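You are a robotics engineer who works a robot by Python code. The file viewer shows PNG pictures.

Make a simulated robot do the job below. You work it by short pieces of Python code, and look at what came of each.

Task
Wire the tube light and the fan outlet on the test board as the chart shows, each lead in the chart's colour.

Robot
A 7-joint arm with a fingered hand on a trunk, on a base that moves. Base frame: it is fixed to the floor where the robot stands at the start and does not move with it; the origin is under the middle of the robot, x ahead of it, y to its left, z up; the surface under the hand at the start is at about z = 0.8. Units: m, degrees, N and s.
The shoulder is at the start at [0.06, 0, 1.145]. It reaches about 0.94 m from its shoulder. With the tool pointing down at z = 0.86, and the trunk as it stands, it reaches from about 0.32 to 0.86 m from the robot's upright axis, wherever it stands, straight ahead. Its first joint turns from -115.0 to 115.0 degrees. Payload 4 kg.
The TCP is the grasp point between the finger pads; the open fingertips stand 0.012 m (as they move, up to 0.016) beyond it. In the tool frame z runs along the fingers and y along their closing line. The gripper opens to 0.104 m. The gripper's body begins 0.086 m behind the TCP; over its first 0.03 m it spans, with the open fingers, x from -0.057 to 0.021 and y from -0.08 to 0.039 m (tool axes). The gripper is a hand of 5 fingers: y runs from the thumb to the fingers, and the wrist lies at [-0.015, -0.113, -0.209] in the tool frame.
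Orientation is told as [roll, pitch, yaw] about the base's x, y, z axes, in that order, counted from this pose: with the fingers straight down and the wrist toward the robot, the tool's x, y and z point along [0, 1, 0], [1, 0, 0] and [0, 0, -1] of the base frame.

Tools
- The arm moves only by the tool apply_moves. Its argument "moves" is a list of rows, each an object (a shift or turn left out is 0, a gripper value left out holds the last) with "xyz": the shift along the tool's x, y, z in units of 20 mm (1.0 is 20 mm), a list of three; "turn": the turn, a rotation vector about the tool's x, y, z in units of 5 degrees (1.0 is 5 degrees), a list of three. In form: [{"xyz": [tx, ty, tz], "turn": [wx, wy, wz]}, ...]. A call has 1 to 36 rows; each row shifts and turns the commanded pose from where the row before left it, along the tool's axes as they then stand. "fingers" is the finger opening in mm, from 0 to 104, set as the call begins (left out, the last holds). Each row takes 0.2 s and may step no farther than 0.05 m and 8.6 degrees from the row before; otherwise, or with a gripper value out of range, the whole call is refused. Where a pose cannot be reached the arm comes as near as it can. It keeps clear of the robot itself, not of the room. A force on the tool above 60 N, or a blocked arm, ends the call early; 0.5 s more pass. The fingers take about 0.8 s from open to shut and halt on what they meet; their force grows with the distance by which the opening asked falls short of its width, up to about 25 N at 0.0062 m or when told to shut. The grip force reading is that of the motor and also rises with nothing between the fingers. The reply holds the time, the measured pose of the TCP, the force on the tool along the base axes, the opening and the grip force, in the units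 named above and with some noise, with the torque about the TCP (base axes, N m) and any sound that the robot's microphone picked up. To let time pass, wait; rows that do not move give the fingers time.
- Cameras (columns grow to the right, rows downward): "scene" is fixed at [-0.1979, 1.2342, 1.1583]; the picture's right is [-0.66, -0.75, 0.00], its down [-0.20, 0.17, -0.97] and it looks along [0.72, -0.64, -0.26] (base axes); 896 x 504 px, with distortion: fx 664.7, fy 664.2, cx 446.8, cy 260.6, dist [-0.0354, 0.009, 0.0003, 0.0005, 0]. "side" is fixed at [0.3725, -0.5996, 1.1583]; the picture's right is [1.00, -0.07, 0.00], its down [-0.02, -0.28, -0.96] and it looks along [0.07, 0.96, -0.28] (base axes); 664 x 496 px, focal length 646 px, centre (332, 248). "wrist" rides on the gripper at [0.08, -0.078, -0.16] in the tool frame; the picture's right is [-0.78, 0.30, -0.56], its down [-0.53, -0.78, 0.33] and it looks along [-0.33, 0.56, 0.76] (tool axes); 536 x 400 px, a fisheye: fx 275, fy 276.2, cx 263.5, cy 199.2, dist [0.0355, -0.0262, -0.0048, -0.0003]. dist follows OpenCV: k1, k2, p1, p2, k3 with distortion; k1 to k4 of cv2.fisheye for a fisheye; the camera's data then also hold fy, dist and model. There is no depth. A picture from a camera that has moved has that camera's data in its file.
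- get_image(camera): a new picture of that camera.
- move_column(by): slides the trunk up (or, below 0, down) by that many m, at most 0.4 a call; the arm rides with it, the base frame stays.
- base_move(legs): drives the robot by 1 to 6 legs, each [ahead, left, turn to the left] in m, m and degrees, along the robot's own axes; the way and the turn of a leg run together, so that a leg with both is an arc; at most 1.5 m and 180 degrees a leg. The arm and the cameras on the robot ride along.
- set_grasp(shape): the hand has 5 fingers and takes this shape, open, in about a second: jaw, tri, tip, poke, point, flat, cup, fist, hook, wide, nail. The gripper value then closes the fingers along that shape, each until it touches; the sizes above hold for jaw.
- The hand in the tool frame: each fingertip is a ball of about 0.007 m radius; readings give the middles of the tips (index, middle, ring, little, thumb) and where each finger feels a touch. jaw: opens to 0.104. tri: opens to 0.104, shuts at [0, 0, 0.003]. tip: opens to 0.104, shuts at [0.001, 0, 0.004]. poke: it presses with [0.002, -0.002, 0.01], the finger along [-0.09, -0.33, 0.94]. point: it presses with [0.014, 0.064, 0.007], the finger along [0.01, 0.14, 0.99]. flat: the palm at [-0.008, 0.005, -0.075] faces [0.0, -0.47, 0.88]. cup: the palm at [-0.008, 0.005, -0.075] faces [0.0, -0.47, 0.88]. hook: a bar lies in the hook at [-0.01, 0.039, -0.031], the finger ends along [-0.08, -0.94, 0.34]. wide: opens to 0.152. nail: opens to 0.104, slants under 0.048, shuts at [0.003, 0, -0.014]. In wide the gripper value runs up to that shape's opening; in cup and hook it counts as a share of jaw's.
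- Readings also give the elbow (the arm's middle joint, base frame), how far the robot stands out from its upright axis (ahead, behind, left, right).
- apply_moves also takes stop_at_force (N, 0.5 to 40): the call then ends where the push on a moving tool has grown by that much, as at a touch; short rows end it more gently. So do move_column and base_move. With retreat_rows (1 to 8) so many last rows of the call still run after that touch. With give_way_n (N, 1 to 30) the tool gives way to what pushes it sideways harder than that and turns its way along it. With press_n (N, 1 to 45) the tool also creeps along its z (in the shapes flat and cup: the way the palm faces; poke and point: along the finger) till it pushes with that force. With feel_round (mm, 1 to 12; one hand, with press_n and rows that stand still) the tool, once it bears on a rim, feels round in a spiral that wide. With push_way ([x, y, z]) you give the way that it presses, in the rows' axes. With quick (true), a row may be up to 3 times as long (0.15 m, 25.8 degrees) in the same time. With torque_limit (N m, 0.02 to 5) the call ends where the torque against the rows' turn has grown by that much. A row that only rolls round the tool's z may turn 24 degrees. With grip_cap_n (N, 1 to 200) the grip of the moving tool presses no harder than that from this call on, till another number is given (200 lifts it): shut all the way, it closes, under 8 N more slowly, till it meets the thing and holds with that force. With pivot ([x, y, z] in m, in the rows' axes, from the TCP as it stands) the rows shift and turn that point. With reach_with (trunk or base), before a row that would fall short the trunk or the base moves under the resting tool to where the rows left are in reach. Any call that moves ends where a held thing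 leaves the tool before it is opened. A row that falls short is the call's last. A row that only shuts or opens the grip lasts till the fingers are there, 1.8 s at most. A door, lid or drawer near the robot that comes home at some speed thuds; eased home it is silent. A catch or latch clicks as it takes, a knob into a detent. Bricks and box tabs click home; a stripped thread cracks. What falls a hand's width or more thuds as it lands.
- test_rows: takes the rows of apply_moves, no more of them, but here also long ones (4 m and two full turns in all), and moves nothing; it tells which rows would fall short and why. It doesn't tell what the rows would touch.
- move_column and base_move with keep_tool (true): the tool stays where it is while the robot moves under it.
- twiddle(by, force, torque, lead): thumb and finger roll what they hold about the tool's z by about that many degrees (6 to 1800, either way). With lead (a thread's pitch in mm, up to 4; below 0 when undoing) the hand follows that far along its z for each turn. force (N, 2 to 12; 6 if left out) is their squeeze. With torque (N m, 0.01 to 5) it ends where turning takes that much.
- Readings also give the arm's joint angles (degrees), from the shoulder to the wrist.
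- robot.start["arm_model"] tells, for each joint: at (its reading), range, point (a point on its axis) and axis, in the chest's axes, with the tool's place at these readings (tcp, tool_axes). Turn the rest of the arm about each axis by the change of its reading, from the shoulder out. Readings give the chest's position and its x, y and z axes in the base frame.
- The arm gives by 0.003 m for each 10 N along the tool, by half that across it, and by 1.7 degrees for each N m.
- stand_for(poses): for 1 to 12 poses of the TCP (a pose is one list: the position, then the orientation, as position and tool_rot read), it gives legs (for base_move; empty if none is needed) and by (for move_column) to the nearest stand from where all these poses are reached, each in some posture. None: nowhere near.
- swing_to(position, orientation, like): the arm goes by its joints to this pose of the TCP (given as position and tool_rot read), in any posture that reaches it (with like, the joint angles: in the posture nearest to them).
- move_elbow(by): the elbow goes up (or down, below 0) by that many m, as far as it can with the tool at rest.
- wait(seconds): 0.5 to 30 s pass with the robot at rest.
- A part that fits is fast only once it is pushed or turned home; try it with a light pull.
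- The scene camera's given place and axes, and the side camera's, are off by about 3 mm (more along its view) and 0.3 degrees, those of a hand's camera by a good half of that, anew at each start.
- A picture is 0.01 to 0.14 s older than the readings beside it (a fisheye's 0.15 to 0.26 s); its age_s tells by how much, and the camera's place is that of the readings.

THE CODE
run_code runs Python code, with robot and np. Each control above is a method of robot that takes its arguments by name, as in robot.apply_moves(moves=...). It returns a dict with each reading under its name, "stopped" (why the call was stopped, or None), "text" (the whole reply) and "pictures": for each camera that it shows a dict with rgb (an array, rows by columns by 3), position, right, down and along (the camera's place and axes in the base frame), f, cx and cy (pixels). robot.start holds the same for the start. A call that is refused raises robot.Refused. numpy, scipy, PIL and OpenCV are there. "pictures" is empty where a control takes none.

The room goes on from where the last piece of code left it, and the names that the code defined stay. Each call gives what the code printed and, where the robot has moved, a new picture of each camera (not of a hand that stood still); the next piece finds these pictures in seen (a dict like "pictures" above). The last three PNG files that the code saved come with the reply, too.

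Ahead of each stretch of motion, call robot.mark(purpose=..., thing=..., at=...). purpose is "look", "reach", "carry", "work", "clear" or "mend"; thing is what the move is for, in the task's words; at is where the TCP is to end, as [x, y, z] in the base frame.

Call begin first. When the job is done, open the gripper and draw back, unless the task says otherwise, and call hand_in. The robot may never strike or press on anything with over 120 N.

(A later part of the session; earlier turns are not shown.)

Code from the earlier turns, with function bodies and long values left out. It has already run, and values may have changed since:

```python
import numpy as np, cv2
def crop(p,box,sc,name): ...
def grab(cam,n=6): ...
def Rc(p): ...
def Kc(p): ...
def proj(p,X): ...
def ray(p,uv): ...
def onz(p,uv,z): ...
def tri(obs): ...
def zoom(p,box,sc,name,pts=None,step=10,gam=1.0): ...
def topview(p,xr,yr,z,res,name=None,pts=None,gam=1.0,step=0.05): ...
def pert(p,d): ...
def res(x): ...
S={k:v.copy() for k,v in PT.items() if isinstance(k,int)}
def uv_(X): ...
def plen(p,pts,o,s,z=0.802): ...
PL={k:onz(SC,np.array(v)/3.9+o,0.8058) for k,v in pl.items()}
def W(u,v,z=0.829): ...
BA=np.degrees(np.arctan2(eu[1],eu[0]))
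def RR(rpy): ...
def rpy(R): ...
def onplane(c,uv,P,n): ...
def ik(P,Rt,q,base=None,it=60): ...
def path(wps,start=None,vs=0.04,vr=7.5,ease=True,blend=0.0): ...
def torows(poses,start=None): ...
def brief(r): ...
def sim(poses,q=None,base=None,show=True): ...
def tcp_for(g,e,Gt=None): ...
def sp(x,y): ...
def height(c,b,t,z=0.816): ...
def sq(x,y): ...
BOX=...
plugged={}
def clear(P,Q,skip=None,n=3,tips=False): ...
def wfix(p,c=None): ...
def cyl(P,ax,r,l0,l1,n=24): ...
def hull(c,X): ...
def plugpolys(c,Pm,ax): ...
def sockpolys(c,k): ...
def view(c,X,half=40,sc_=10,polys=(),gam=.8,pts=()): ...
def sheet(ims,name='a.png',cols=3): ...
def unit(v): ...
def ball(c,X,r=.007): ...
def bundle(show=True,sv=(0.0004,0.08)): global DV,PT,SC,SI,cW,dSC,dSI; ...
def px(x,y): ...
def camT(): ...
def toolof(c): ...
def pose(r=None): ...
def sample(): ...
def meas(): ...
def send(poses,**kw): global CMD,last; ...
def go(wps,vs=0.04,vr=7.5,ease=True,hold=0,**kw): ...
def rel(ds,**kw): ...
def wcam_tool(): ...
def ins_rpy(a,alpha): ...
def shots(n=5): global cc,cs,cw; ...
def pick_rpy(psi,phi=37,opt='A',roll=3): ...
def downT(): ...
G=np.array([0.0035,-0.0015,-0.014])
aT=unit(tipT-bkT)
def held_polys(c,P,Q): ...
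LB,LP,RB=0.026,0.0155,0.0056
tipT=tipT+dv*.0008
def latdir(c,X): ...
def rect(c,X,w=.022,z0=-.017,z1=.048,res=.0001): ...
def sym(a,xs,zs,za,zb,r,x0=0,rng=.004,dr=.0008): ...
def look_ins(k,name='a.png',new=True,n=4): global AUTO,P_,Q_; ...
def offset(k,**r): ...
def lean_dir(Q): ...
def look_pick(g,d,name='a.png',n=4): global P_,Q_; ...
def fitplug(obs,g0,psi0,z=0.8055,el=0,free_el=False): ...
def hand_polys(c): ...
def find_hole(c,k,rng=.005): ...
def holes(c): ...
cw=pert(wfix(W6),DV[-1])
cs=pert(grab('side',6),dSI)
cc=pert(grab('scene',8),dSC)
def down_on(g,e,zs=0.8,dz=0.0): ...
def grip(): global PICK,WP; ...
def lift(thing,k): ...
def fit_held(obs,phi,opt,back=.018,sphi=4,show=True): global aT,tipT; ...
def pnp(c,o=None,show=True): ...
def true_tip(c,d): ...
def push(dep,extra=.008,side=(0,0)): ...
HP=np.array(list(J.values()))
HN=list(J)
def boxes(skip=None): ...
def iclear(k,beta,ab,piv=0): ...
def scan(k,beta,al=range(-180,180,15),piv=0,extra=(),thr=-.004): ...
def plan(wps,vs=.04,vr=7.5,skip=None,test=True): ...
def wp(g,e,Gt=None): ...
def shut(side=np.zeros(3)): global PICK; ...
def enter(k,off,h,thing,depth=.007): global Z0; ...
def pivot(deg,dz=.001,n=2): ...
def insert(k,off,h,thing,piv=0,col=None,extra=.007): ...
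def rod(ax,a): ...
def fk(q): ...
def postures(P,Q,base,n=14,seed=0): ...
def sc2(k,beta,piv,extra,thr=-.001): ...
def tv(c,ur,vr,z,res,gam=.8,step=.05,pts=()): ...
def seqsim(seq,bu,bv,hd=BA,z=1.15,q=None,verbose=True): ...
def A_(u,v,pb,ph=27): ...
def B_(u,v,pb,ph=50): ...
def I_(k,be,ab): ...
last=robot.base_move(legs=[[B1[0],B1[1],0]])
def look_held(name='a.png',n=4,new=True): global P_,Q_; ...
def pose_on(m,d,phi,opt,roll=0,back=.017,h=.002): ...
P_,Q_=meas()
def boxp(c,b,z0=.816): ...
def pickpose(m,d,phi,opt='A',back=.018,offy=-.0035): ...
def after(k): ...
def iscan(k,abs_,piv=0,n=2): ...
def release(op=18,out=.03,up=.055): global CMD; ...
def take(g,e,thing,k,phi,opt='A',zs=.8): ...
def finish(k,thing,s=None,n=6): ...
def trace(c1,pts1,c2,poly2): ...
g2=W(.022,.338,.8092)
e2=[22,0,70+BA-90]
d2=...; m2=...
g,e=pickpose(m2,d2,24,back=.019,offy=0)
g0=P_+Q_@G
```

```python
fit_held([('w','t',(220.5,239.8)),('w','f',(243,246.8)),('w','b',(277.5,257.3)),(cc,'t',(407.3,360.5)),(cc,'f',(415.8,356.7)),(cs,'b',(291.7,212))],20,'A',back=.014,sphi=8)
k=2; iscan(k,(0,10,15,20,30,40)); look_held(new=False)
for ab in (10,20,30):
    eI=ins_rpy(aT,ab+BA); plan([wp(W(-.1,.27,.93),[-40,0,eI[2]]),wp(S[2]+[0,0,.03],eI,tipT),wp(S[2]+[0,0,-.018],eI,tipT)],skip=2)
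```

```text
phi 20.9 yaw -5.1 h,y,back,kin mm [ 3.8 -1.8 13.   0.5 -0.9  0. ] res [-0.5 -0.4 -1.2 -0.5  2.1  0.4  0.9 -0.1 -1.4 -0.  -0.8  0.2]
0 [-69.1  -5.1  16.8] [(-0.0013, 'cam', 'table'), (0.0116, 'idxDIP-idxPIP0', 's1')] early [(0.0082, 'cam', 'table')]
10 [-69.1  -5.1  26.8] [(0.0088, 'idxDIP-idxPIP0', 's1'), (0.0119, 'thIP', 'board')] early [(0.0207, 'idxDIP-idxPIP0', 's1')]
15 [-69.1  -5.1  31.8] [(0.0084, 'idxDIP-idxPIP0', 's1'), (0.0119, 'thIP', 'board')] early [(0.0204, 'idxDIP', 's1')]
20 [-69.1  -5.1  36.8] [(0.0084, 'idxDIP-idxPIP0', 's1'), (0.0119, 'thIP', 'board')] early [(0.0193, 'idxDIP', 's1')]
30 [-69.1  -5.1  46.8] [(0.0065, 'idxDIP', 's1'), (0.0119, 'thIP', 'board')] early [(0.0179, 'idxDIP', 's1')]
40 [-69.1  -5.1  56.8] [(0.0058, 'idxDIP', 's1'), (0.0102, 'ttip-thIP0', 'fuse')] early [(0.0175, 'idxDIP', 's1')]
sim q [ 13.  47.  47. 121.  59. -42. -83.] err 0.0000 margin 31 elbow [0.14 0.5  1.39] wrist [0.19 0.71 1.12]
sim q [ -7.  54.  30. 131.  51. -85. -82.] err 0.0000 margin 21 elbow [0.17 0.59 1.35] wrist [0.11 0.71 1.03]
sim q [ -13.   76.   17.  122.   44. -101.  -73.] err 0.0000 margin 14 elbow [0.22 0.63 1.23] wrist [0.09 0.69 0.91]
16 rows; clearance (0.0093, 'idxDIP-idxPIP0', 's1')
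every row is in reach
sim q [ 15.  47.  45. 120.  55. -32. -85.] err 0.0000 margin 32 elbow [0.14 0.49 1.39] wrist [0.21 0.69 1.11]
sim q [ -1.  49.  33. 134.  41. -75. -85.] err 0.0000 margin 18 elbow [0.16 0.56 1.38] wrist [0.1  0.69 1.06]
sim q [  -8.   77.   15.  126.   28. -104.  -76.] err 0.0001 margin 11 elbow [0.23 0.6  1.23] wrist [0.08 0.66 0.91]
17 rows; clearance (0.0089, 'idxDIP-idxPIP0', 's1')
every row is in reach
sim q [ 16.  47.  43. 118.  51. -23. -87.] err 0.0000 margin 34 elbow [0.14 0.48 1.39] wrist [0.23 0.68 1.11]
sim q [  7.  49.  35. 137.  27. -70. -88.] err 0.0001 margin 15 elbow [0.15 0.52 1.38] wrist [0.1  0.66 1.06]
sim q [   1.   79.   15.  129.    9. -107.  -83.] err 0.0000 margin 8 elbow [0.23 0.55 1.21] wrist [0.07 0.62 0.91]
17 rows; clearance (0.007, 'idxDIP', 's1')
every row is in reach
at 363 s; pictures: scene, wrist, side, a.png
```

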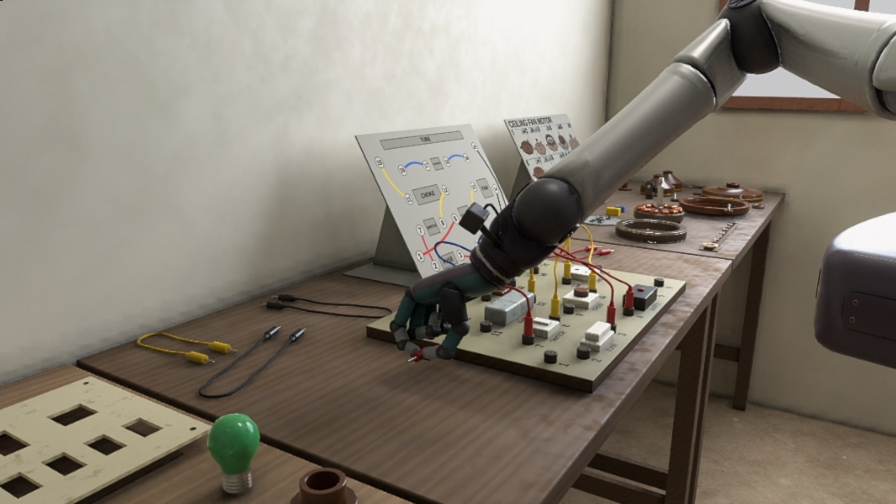

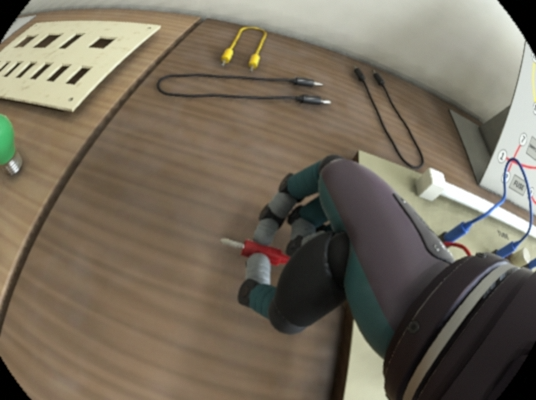

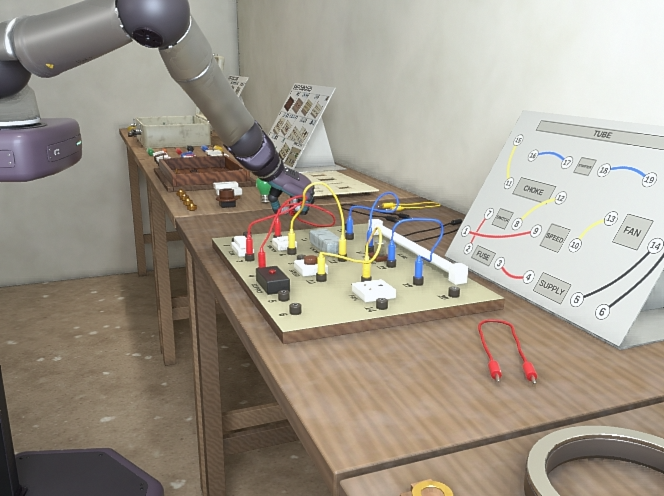

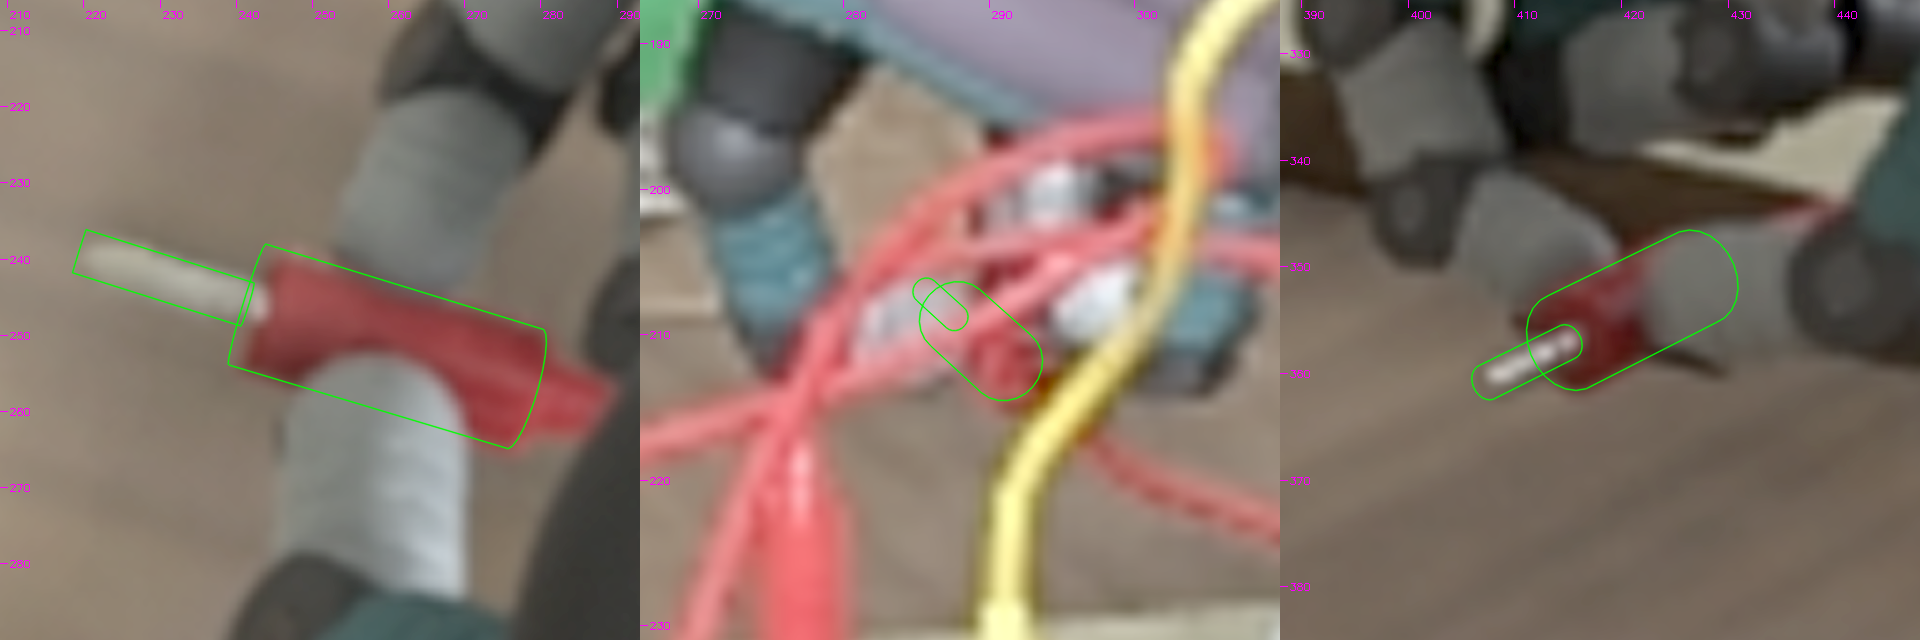

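```python
eI=ins_rpy(aT,13+BA)
robot.mark(purpose='carry',thing='second red plug to socket 2',at=list(tcp_for(S[k]+[0,0,.01],eI,tipT)))
wps=[wp(W(-.02,.305,.895),[8,-1,15]),wp(W(-.10,.25,.93),[-32,-4,24]),wp(S[k]+[0,0,.045],[eI[0]+7,eI[1],eI[2]],tipT),wp(S[k]+[0,0,.025],eI,tipT),wp(S[k]+[0,0,.011],eI,tipT)]
if plan(wps,vs=.028,skip=k):
    go(wps,vs=.028,hold=1)
    shots(1); look_ins(k)
```

```text
sim q [ 20.  48.  49. 123.  53. -43. -78.] err 0.0000 margin 29 elbow [0.14 0.46 1.38] wrist [0.2  0.68 1.11]
sim q [  4.  54.  31. 136.  37. -83. -79.] err 0.0000 margin 16 elbow [0.17 0.53 1.36] wrist [0.1  0.66 1.04]
sim q [  -7.   73.   22.  127.   37. -104.  -79.] err 0.0001 margin 11 elbow [0.22 0.59 1.25] wrist [0.09 0.68 0.94]
16 rows; clearance (0.0343, 'ttip', 'fusetop')
every row is in reach
t 366.8 stop None pos [0.2856, 0.5756, 0.8678] rot [-69.3, -4.8, 29.9] F [-0.5, -0.6, -0.8] T [-0.04, -0.02, 0.02] gap 0.0022 gf 8.1 q [-6.6, 72.5, 21.9, 127.6, 37.5, -103.7, -79.2]
    touch: [[0.0053, 0.0024, -0.0105], -, -, -, [0.0043, -0.009, -0.0096]]
    joints allow a turn about the tool's z of: [270.0, -70.0]
    off cmd mm [ 0.5 -0.1  1.2] deg [-0.34  0.21  0.04]
w socket 1.1  body -0.2 (pred -0.1)  pin -1.3 (pred -0.1) l [-0.6 -0.8]
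s socket -2.8  body 2.8 (pred 0.4)  pin 1.9 (pred 0.4) l [1.   0.08]
c socket -0.0  body -2.0 (pred -0.2)  pin -1.9 (pred -0.2) l [-0.81 -0.59]
pred tip-socket mm [ 0.4 -0.3 12.2] axis [-0.004 -0.006 -1.   ]
at 367 s; pictures: scene, wrist, side, a.png
```

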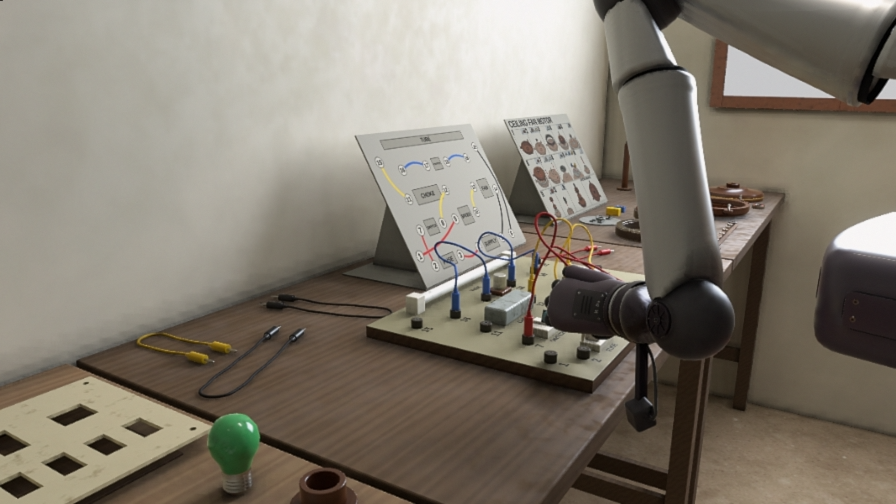

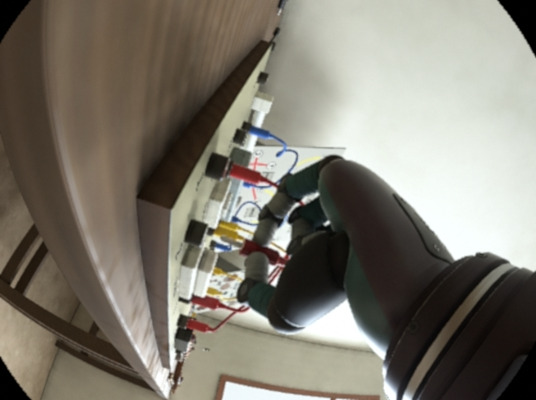

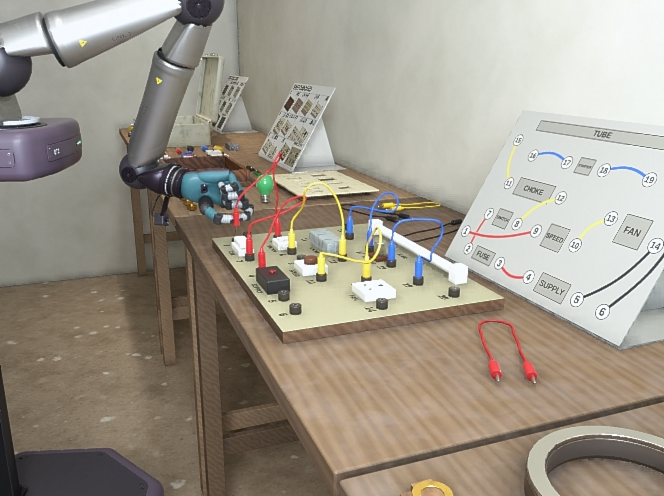

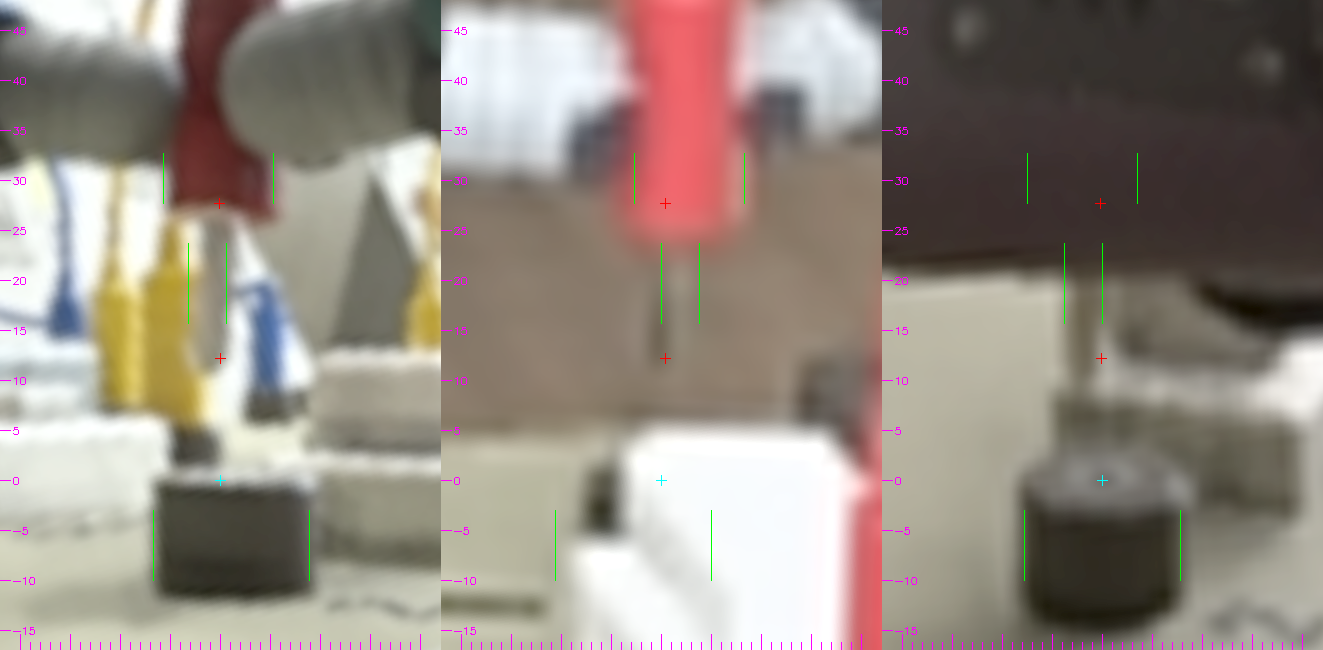

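```python
off=offset(k,w=-2.2,s=.8,c=-2.1)
dep=enter(k,off,.0105,'red plug into socket 2'); print(last['wrist_force'])
if dep>.004:
    rel([[-.0005,.0014,-.0005],[-.0004,.0012,-.0005]],stop_at_force=6)
    if push(min(dep+.002,.008),.007): plugged[k]='red'; print('SNAP')
look_ins(k); print(last['finger_gap'])
```

```text
offset mm [0.74 2.15] resid [0.04 0.08 0.1  0.05 0.37]
t 368.9 stop stopped in row 8: the force on the tool changed by as much as was asked; the commanded pose now lies on the row's line, as far along as the tool got pos [0.2848, 0.572, 0.8531] rot [-69.3, -4.5, 29.8] F [-2.1, 0.6, 0.0] T [-0.06, -0.01, 0.0] gap 0.0025 gf 13.4 q [-9.1, 74.5, 18.9, 125.9, 38.0, -102.7, -76.3]
    touch: [[0.0025, 0.0018, -0.0092], -, -, -, [0.0041, -0.0094, -0.0098]]
    joints allow a turn about the tool's z of: [270.0, -80.0]
    stopped in row 8: the force on the tool changed by as much as was asked; the commanded pose now lies on the row's line, as far along as the tool got
depth mm 3.7
[-2.1, 0.6, 0.0]
w socket -0.7  body 0.8 (pred 2.1)  pin 3.7 (pred 2.2) l [-0.6 -0.8]
s socket -2.8  body 2.2 (pred 0.1)  pin 0.3 (pred 0.1) l [1.   0.08]
c socket -0.0  body 3.5 (pred 1.4)  pin 0.0 (pred 1.5) l [-0.81 -0.59]
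pred tip-socket mm [ 0.3 -3.  -2. ] axis [-0.008 -0.008 -1.   ]
0.0025
at 369 s; pictures: scene, wrist, side, a.png
```

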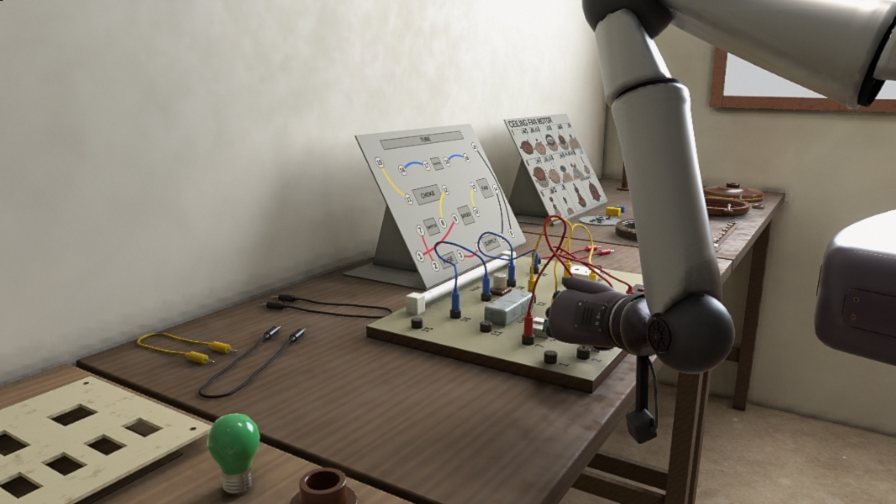

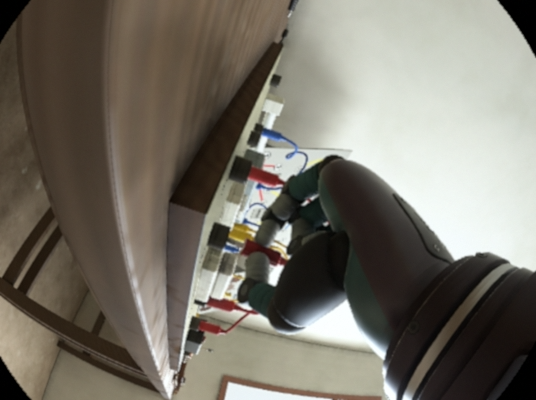

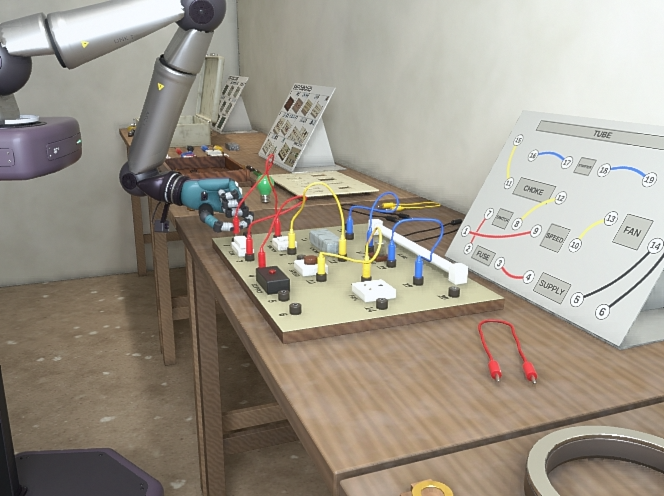

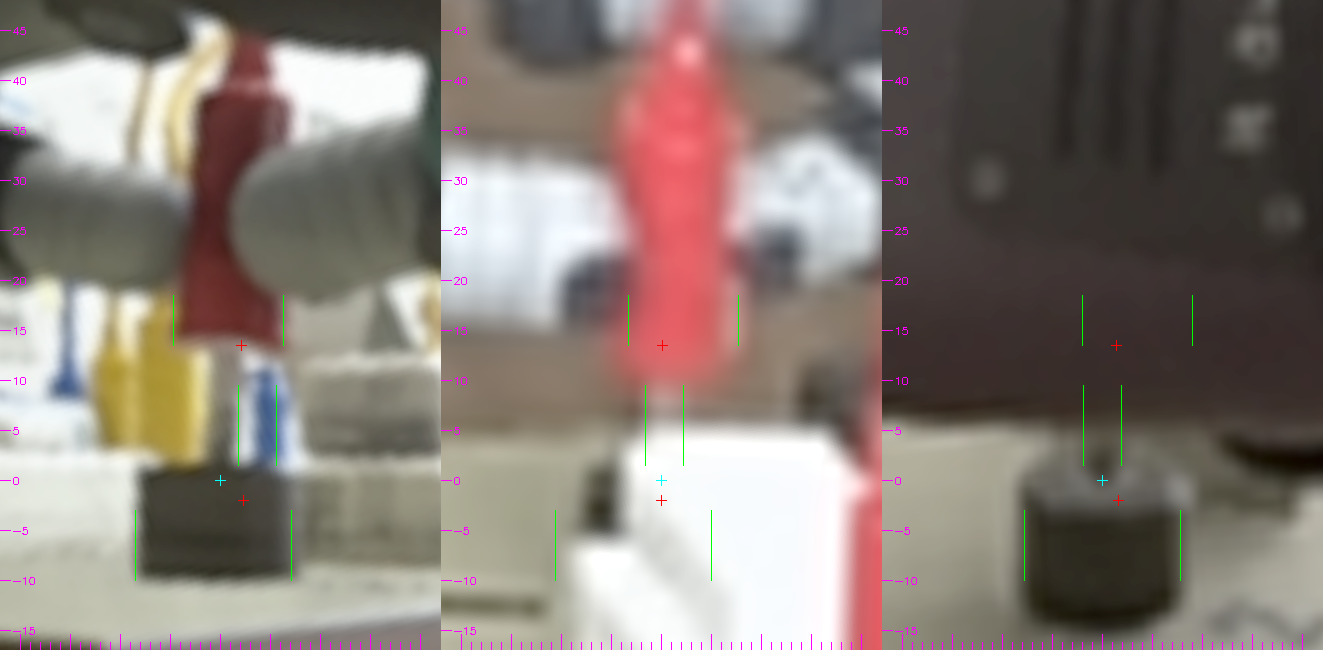

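```python
rel([[-.0007,.0014,-.0012]]*3+[[0,0,0]],stop_at_force=8)
print('depth %.1f'%((Z0-meas()[0][2])*1000),last['wrist_force'])
if last['finger_gap']>.0015:
    if push(.006,.007): plugged[k]='red'; print('SNAP')
look_ins(k); print(last['finger_gap'])
```

```text
t 370.6 stop None pos [0.2814, 0.5762, 0.8495] rot [-69.3, -4.6, 29.8] F [0.3, -0.8, 3.2] T [0.0, 0.02, 0.03] gap 0.0025 gf 18.4 q [-9.6, 75.3, 19.1, 125.5, 38.5, -103.3, -76.2]
    touch: [[0.0038, 0.0019, -0.0089], -, -, -, [0.0038, -0.0095, -0.0097]]
    joints allow a turn about the tool's z of: [270.0, -80.0]
    off cmd mm [-1.3 -1.  -0.4] deg [ 0.09 -0.09 -0.02]
depth 7.8 [0.3, -0.8, 3.2]
t 372.9 stop None pos [0.283, 0.5755, 0.8384] rot [-69.3, -4.7, 29.8] F [-1.8, -2.7, 16.5] T [0.07, 0.17, 0.01] gap 0.0018 gf 25.1 q [-10.0, 77.4, 18.3, 123.5, 38.0, -103.3, -75.7]
    touch: [[0.0031, 0.0023, -0.0092], -, -, -, [0.0051, -0.0089, -0.0101]]
    joints allow a turn about the tool's z of: [270.0, -80.0]
    heard: snap
    off cmd mm [-0.2 -1.6  5.6] deg [ 0.08 -0.21 -0.02]
depth mm 18.3
SNAP
w socket 1.3  body 2.4 (pred 1.5)  pin 5.6 (pred 1.6) l [-0.6 -0.8]
s socket -3.3  body 0.3 (pred -2.1)  pin -6.2 (pred -2.2) l [1.   0.08]
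c socket 1.4  body 0.3 (pred 1.9)  pin 5.7 (pred 1.9) l [-0.81 -0.59]
pred tip-socket mm [ -2.2  -0.4 -16.7] axis [-0.004 -0.007 -1.   ]
0.0018
at 373 s; pictures: scene, wrist, side, a.png
```

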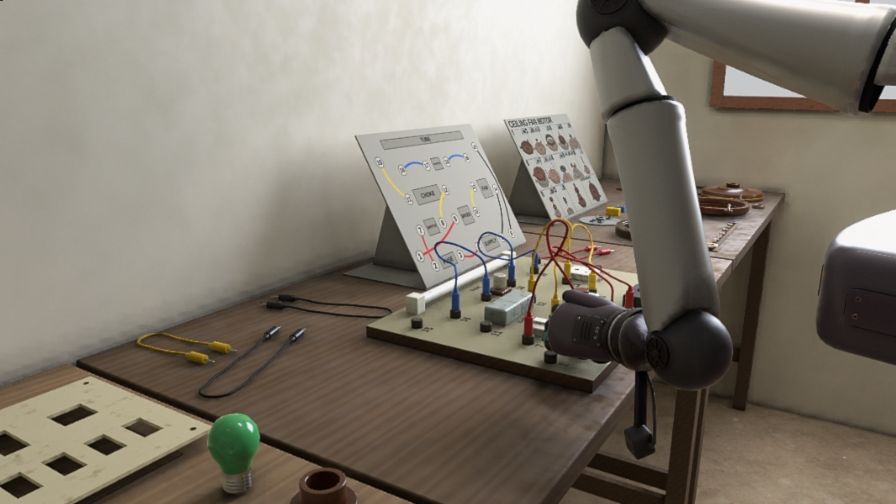

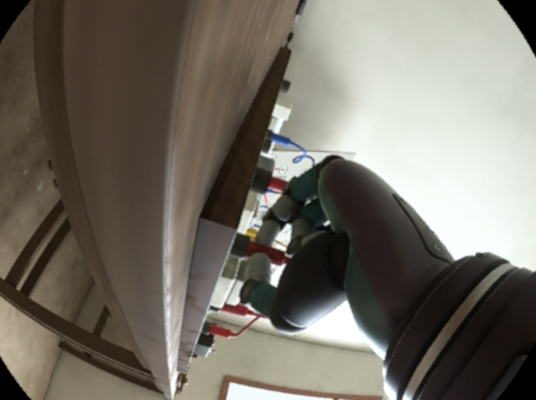

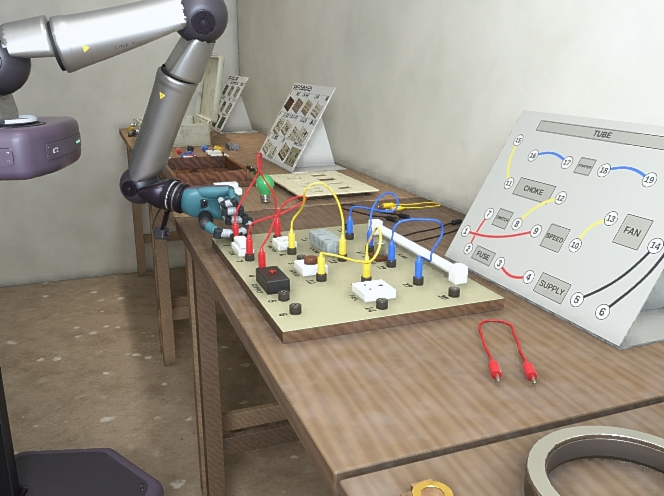

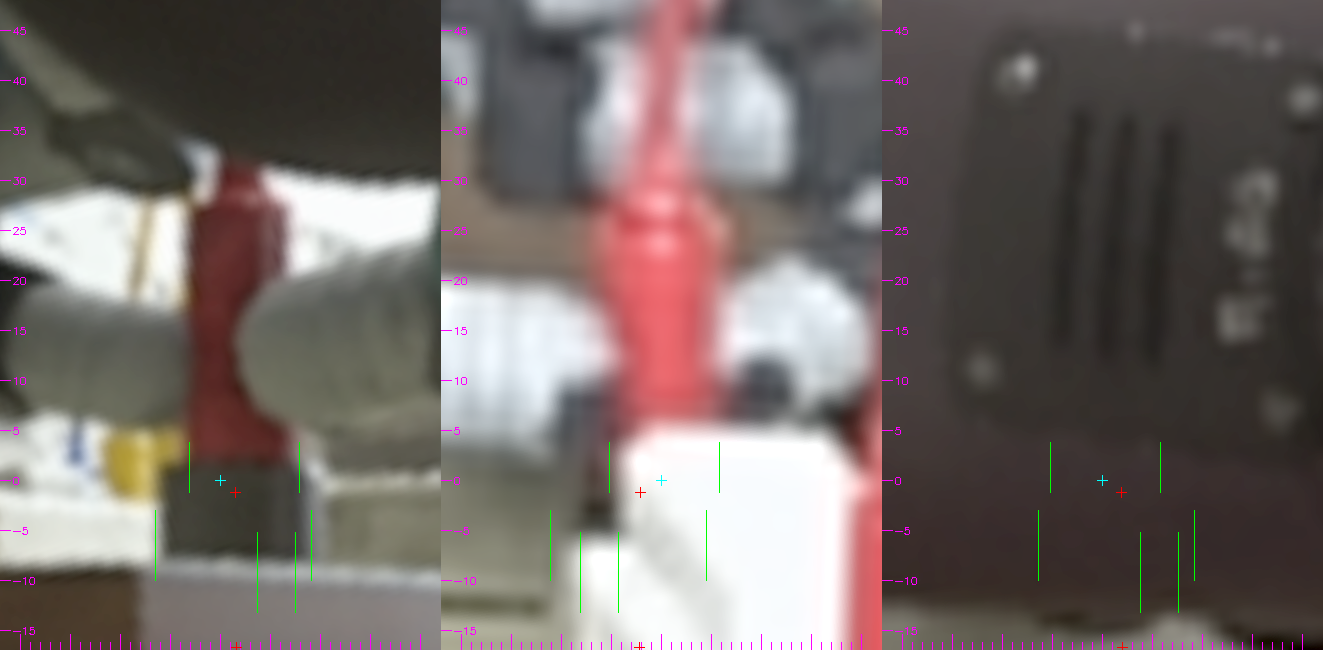

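```python
import inspect
print(BOX); print(list(zip(HN,HP.round(3).tolist())))
print(last['text'])
print(LB,LP,RB)
shots(2)
sheet([cc['rgb']],'a.png'); sheet([cs['rgb'],cw['rgb']],'b.png')
```

```text
{'table': (-0.2, 0.44, -1.5, 1.5, 0.8), 'board': (-0.17, 0.17, -0.24, 0.24, 0.816), 'supply': (-0.153, -0.117, -0.104, -0.0355, 0.8367), 'choke': (-0.001, 0.036, 0.04, 0.147, 0.84), 'fuse': (-0.149, -0.119, 0.1, 0.156, 0.828), 'speed': (-0.077, -0.032, -0.043, 0.005, 0.831), 'knob': (-0.066, -0.044, -0.031, -0.009, 0.841), 'fan': (-0.03, 0.021, -0.185, -0.13, 0.831), 'tube': (0.125, 0.158, -0.185, 0.185, 0.842), 'switch': (-0.073, -0.037, 0.111, 0.149, 0.83), 'starter': (0.071, 0.089, -0.009, 0.009, 0.849), 'wall': (0.425, 1, -2, 2, 2), 'bulb': (0.015, 0.06, 0.57, 0.615, 0.87), 'holder': (-0.085, -0.04, 0.56, 0.62, 0.845), 'ring': (-0.11, 0.04, -0.75, -0.585, 0.82), 'chart0': (0.222, 0.42, -0.405, 0.012, 0.8440000000000001), 'chart1': (0.246, 0.42, -0.405, 0.012, 0.888), 'chart2': (0.27, 0.42, -0.405, 0.012, 0.932), 'chart3': (0.29400000000000004, 0.42, -0.405, 0.012, 0.976), 'chart4': (0.318, 0.42, -0.405, 0.012, 1.02), 'chart5': (0.34199999999999997, 0.42, -0.405, 0.012, 1.064), 'lamp': (-0.139, -0.131, -0.074, -0.066, 0.843), 'fusetop': (-0.144, -0.125, 0.107, 0.148, 0.842), 'starterb': (0.065, 0.095, -0.015, 0.015, 0.822), 'rocker': (-0.067, -0.042, 0.122, 0.138, 0.8345)}
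[('litPIP', [-0.047, 0.021, -0.044, 0.009]), ('litDIP', [-0.042, 0.002, -0.043, 0.007]), ('ringPIP', [-0.029, 0.03, -0.034, 0.009]), ('ringDIP', [-0.027, 0.001, -0.036, 0.007]), ('midPIP', [-0.011, 0.032, -0.028, 0.009]), ('midDIP', [-0.01, 0.005, -0.03, 0.007]), ('litMCP', [-0.048, 0.022, -0.081, 0.01]), ('palm', [-0.04, -0.02, -0.105, 0.016]), ('idxPIP', [0.006, 0.045, -0.039, 0.009]), ('idxDIP', [0.004, 0.029, -0.017, 0.008]), ('idxMCP', [0.012, 0.03, -0.077, 0.011]), ('thIP', [0.003, -0.038, -0.019, 0.009]), ('thMCP', [0.003, -0.043, -0.055, 0.011]), ('thCMC', [0.008, -0.028, -0.085, 0.013]), ('flange', [-0.015, -0.062, -0.142, 0.04]), ('cam', [0.083, -0.083, -0.167, 0.018]), ('wrist', [-0.015, -0.113, -0.209, 0.05]), ('itip', [0.004, 0.016, -0.014, 0.007]), ('ttip', [0.004, -0.017, -0.015, 0.008]), ('ringMCP', [-0.029, 0.029, -0.078, 0.01]), ('palmX', [0.004, -0.005, -0.103, 0.014]), ('camarm', [0.045, -0.078, -0.16, 0.009]), ('itip-idxDIP0', [0.004, 0.022, -0.016, 0.008]), ('idxDIP-idxPIP0', [0.005, 0.037, -0.028, 0.008]), ('idxPIP-idxMCP0', [0.008, 0.04, -0.052, 0.01]), ('idxPIP-idxMCP1', [0.01, 0.035, -0.064, 0.01]), ('ttip-thIP0', [0.003, -0.028, -0.017, 0.008]), ('thIP-thMCP0', [0.003, -0.04, -0.031, 0.01]), ('thIP-thMCP1', [0.003, -0.041, -0.043, 0.01]), ('thMCP-thCMC0', [0.006, -0.036, -0.07, 0.012]), ('litPIP-litMCP0', [-0.047, 0.021, -0.056, 0.009]), ('litPIP-litMCP1', [-0.048, 0.022, -0.069, 0.01]), ('litPIP-litDIP0', [-0.044, 0.012, -0.044, 0.008]), ('ringPIP-ringDIP0', [-0.028, 0.016, -0.035, 0.008]), ('litMCP-palm0', [-0.045, 0.008, -0.089, 0.012]), ('litMCP-palm1', [-0.043, -0.006, -0.097, 0.014]), ('idxMCP-palmX0', [0.008, 0.012, -0.09, 0.012])]
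t: 372.9
position: [0.283, 0.5755, 0.8384]
tool_rot: [-69.3, -4.7, 29.8]
wrist_force: [-1.8, -2.7, 16.5]
wrist_torque: [0.07, 0.17, 0.01]
finger_gap: 0.0018
grasp_force: 25.1
shape: nail
fingertips: [[0.0033, 0.0059, -0.0122], [-0.0092, -0.0025, -0.0584], [-0.0257, -0.0039, -0.0648], [-0.0376, -0.0059, -0.0708], [0.0024, -0.0133, -0.015]]
touch: [[0.0031, 0.0023, -0.0092], -, -, -, [0.0051, -0.0089, -0.0101]]
joint angles: [-10.0, 77.4, 18.3, 123.5, 38.0, -103.3, -75.7]
elbow: [0.2298, 0.6098, 1.227]
joints allow a turn about the tool's z of: [270.0, -80.0]
trunk travel left (down, up): [-0.732, 0.258]
robot x, y, heading: [-0.1724, 0.5514, 0.3]
stands out: [0.482, 0.276, 0.276, 0.276]
chest position: [-0.1683, 0.5528, 1.1515]
chest axes: [[1.0, 0.0045, -0.0003], [-0.0045, 1.0, -0.0007], [0.0003, 0.0007, 1.0]]
heard: snap
0.026 0.0155 0.0056
at 373 s; pictures: a.png, b.png
```

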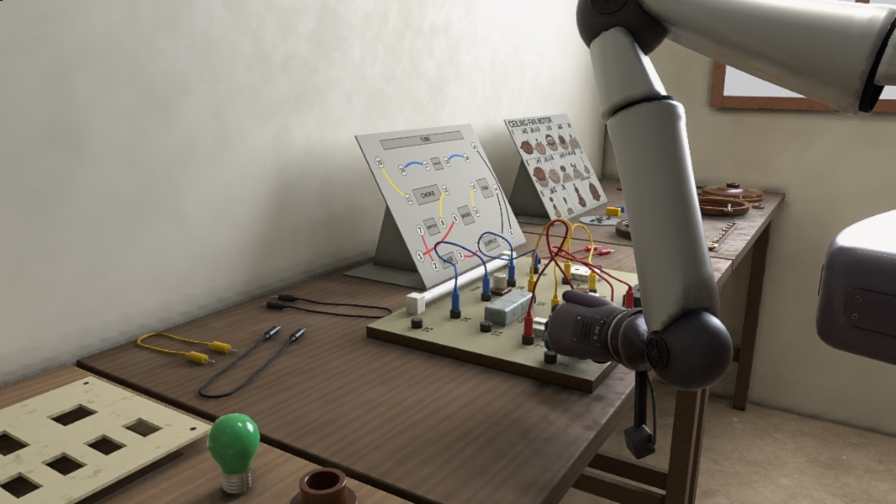

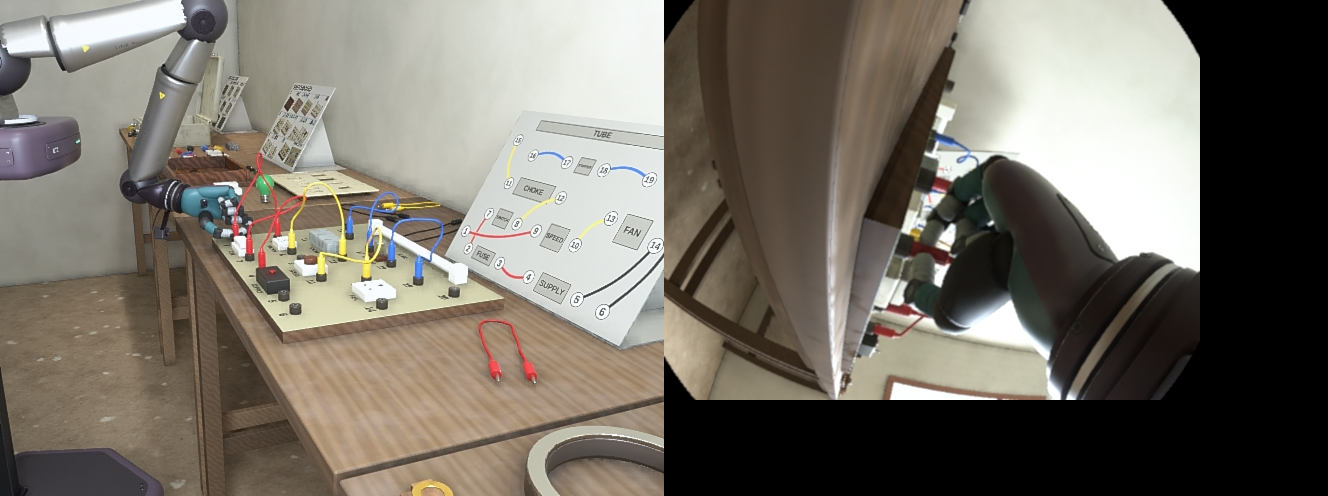

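```python
r=release(18,.015,.06)
shots(3)
sheet([view(cs,S[2]+[0,0,.05],60,5),view(cc,S[2]+[0,0,.05],90,3.33)],'a.png')
sheet([tv(cc,(0.1,0.43),(0.05,0.6),.803,.0005),tv(cs,(0.1,0.43),(0.05,0.6),.803,.0005)],'b.png',cols=1)
print({k:v for k,v in PL.items()})
```

```text
t 374.6 stop None pos [0.2741, 0.5891, 0.8993] rot [-69.0, -4.5, 29.9] F [1.1, -0.1, 0.3] T [0.01, 0.03, 0.01] gap 0.0182 gf 0.1 q [-12.9, 66.3, 21.1, 130.7, 45.0, -100.8, -76.5]
    joints allow a turn about the tool's z of: [280.0, -70.0]
    off cmd mm [-0.7 -0.1  0.3] deg [0.2  0.04 0.07]
{'K1a': array([[0.7955, 0.7508, 0.8058],
       [0.7851, 0.743 , 0.8058],
       [0.7638, 0.7266, 0.8058]]), 'K1b': array([[0.7739, 0.7834, 0.8058],
       [0.7624, 0.776 , 0.8058],
       [0.742 , 0.7582, 0.8058]]), 'K2a': array([[0.6596, 0.8066, 0.8058],
       [0.6541, 0.8166, 0.8058],
       [0.6359, 0.8409, 0.8058]]), 'K2b': array([[0.627 , 0.7834, 0.8058],
       [0.6207, 0.7937, 0.8058],
       [0.6036, 0.8169, 0.8058]]), 'Y2a': array([[0.611 , 0.897 , 0.8058],
       [0.6257, 0.9033, 0.8058],
       [0.6531, 0.9128, 0.8058]]), 'Y2b': array([[0.5971, 0.9347, 0.8058],
       [0.611 , 0.9407, 0.8058],
       [0.6388, 0.9511, 0.8058]]), 'R2a': array([[0.4563, 0.9137, 0.8058],
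       [0.4643, 0.8994, 0.8058],
       [0.4768, 0.876 , 0.8058]]), 'R2b': array([[0.421 , 0.8955, 0.8058],
       [0.4291, 0.881 , 0.8058],
       [0.4416, 0.857 , 0.8058]]), 'R3a': array([[0.3685, 0.9024, 0.8058],
       [0.3644, 0.8862, 0.8058],
       [0.3613, 0.861 , 0.8058]]), 'R3b': array([[0.3305, 0.9112, 0.8058],
       [0.3272, 0.8945, 0.8058],
       [0.325 , 0.869 , 0.8058]]), 'B2a': array([[0.4324, 0.8029, 0.8058],
       [0.4264, 0.7971, 0.8058],
       [0.412 , 0.7861, 0.8058]]), 'B2b': array([[0.4364, 0.7488, 0.8058],
       [0.4234, 0.7523, 0.8058],
       [0.4005, 0.7568, 0.8058]]), 'Y3a': array([[0.2134, 0.8628, 0.8058],
       [0.2272, 0.8548, 0.8058],
       [0.2517, 0.8409, 0.8058]]), 'Y3b': array([[0.2035, 0.8249, 0.8058],
       [0.2169, 0.8173, 0.8058],
       [0.2407, 0.8028, 0.8058]]), 'R1a': array([[0.6467, 0.0352, 0.8055],
       [0.6499, 0.0513, 0.8055],
       [0.6552, 0.0778, 0.8055]]), 'R1b': array([[0.608 , 0.0424, 0.8055],
       [0.6101, 0.058 , 0.8055],
       [0.6137, 0.085 , 0.8055]]), 'Y1a': array([[ 0.5658, -0.0342,  0.8055],
       [ 0.5621, -0.0219,  0.8055],
       [ 0.5525,  0.0042,  0.8055]]), 'Y1b': array([[ 0.5289, -0.0476,  0.8055],
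       [ 0.5242, -0.0349,  0.8055],
       [ 0.5149, -0.0095,  0.8055]]), 'B1a': array([[0.4408, 0.155 , 0.8055],
       [0.4405, 0.1396, 0.8055],
       [0.4402, 0.1136, 0.8055]]), 'B1b': array([[0.3994, 0.1539, 0.8055],
       [0.3993, 0.139 , 0.8055],
       [0.4005, 0.1129, 0.8055]])}
at 375 s; pictures: scene, wrist, side, a.png, b.png
```

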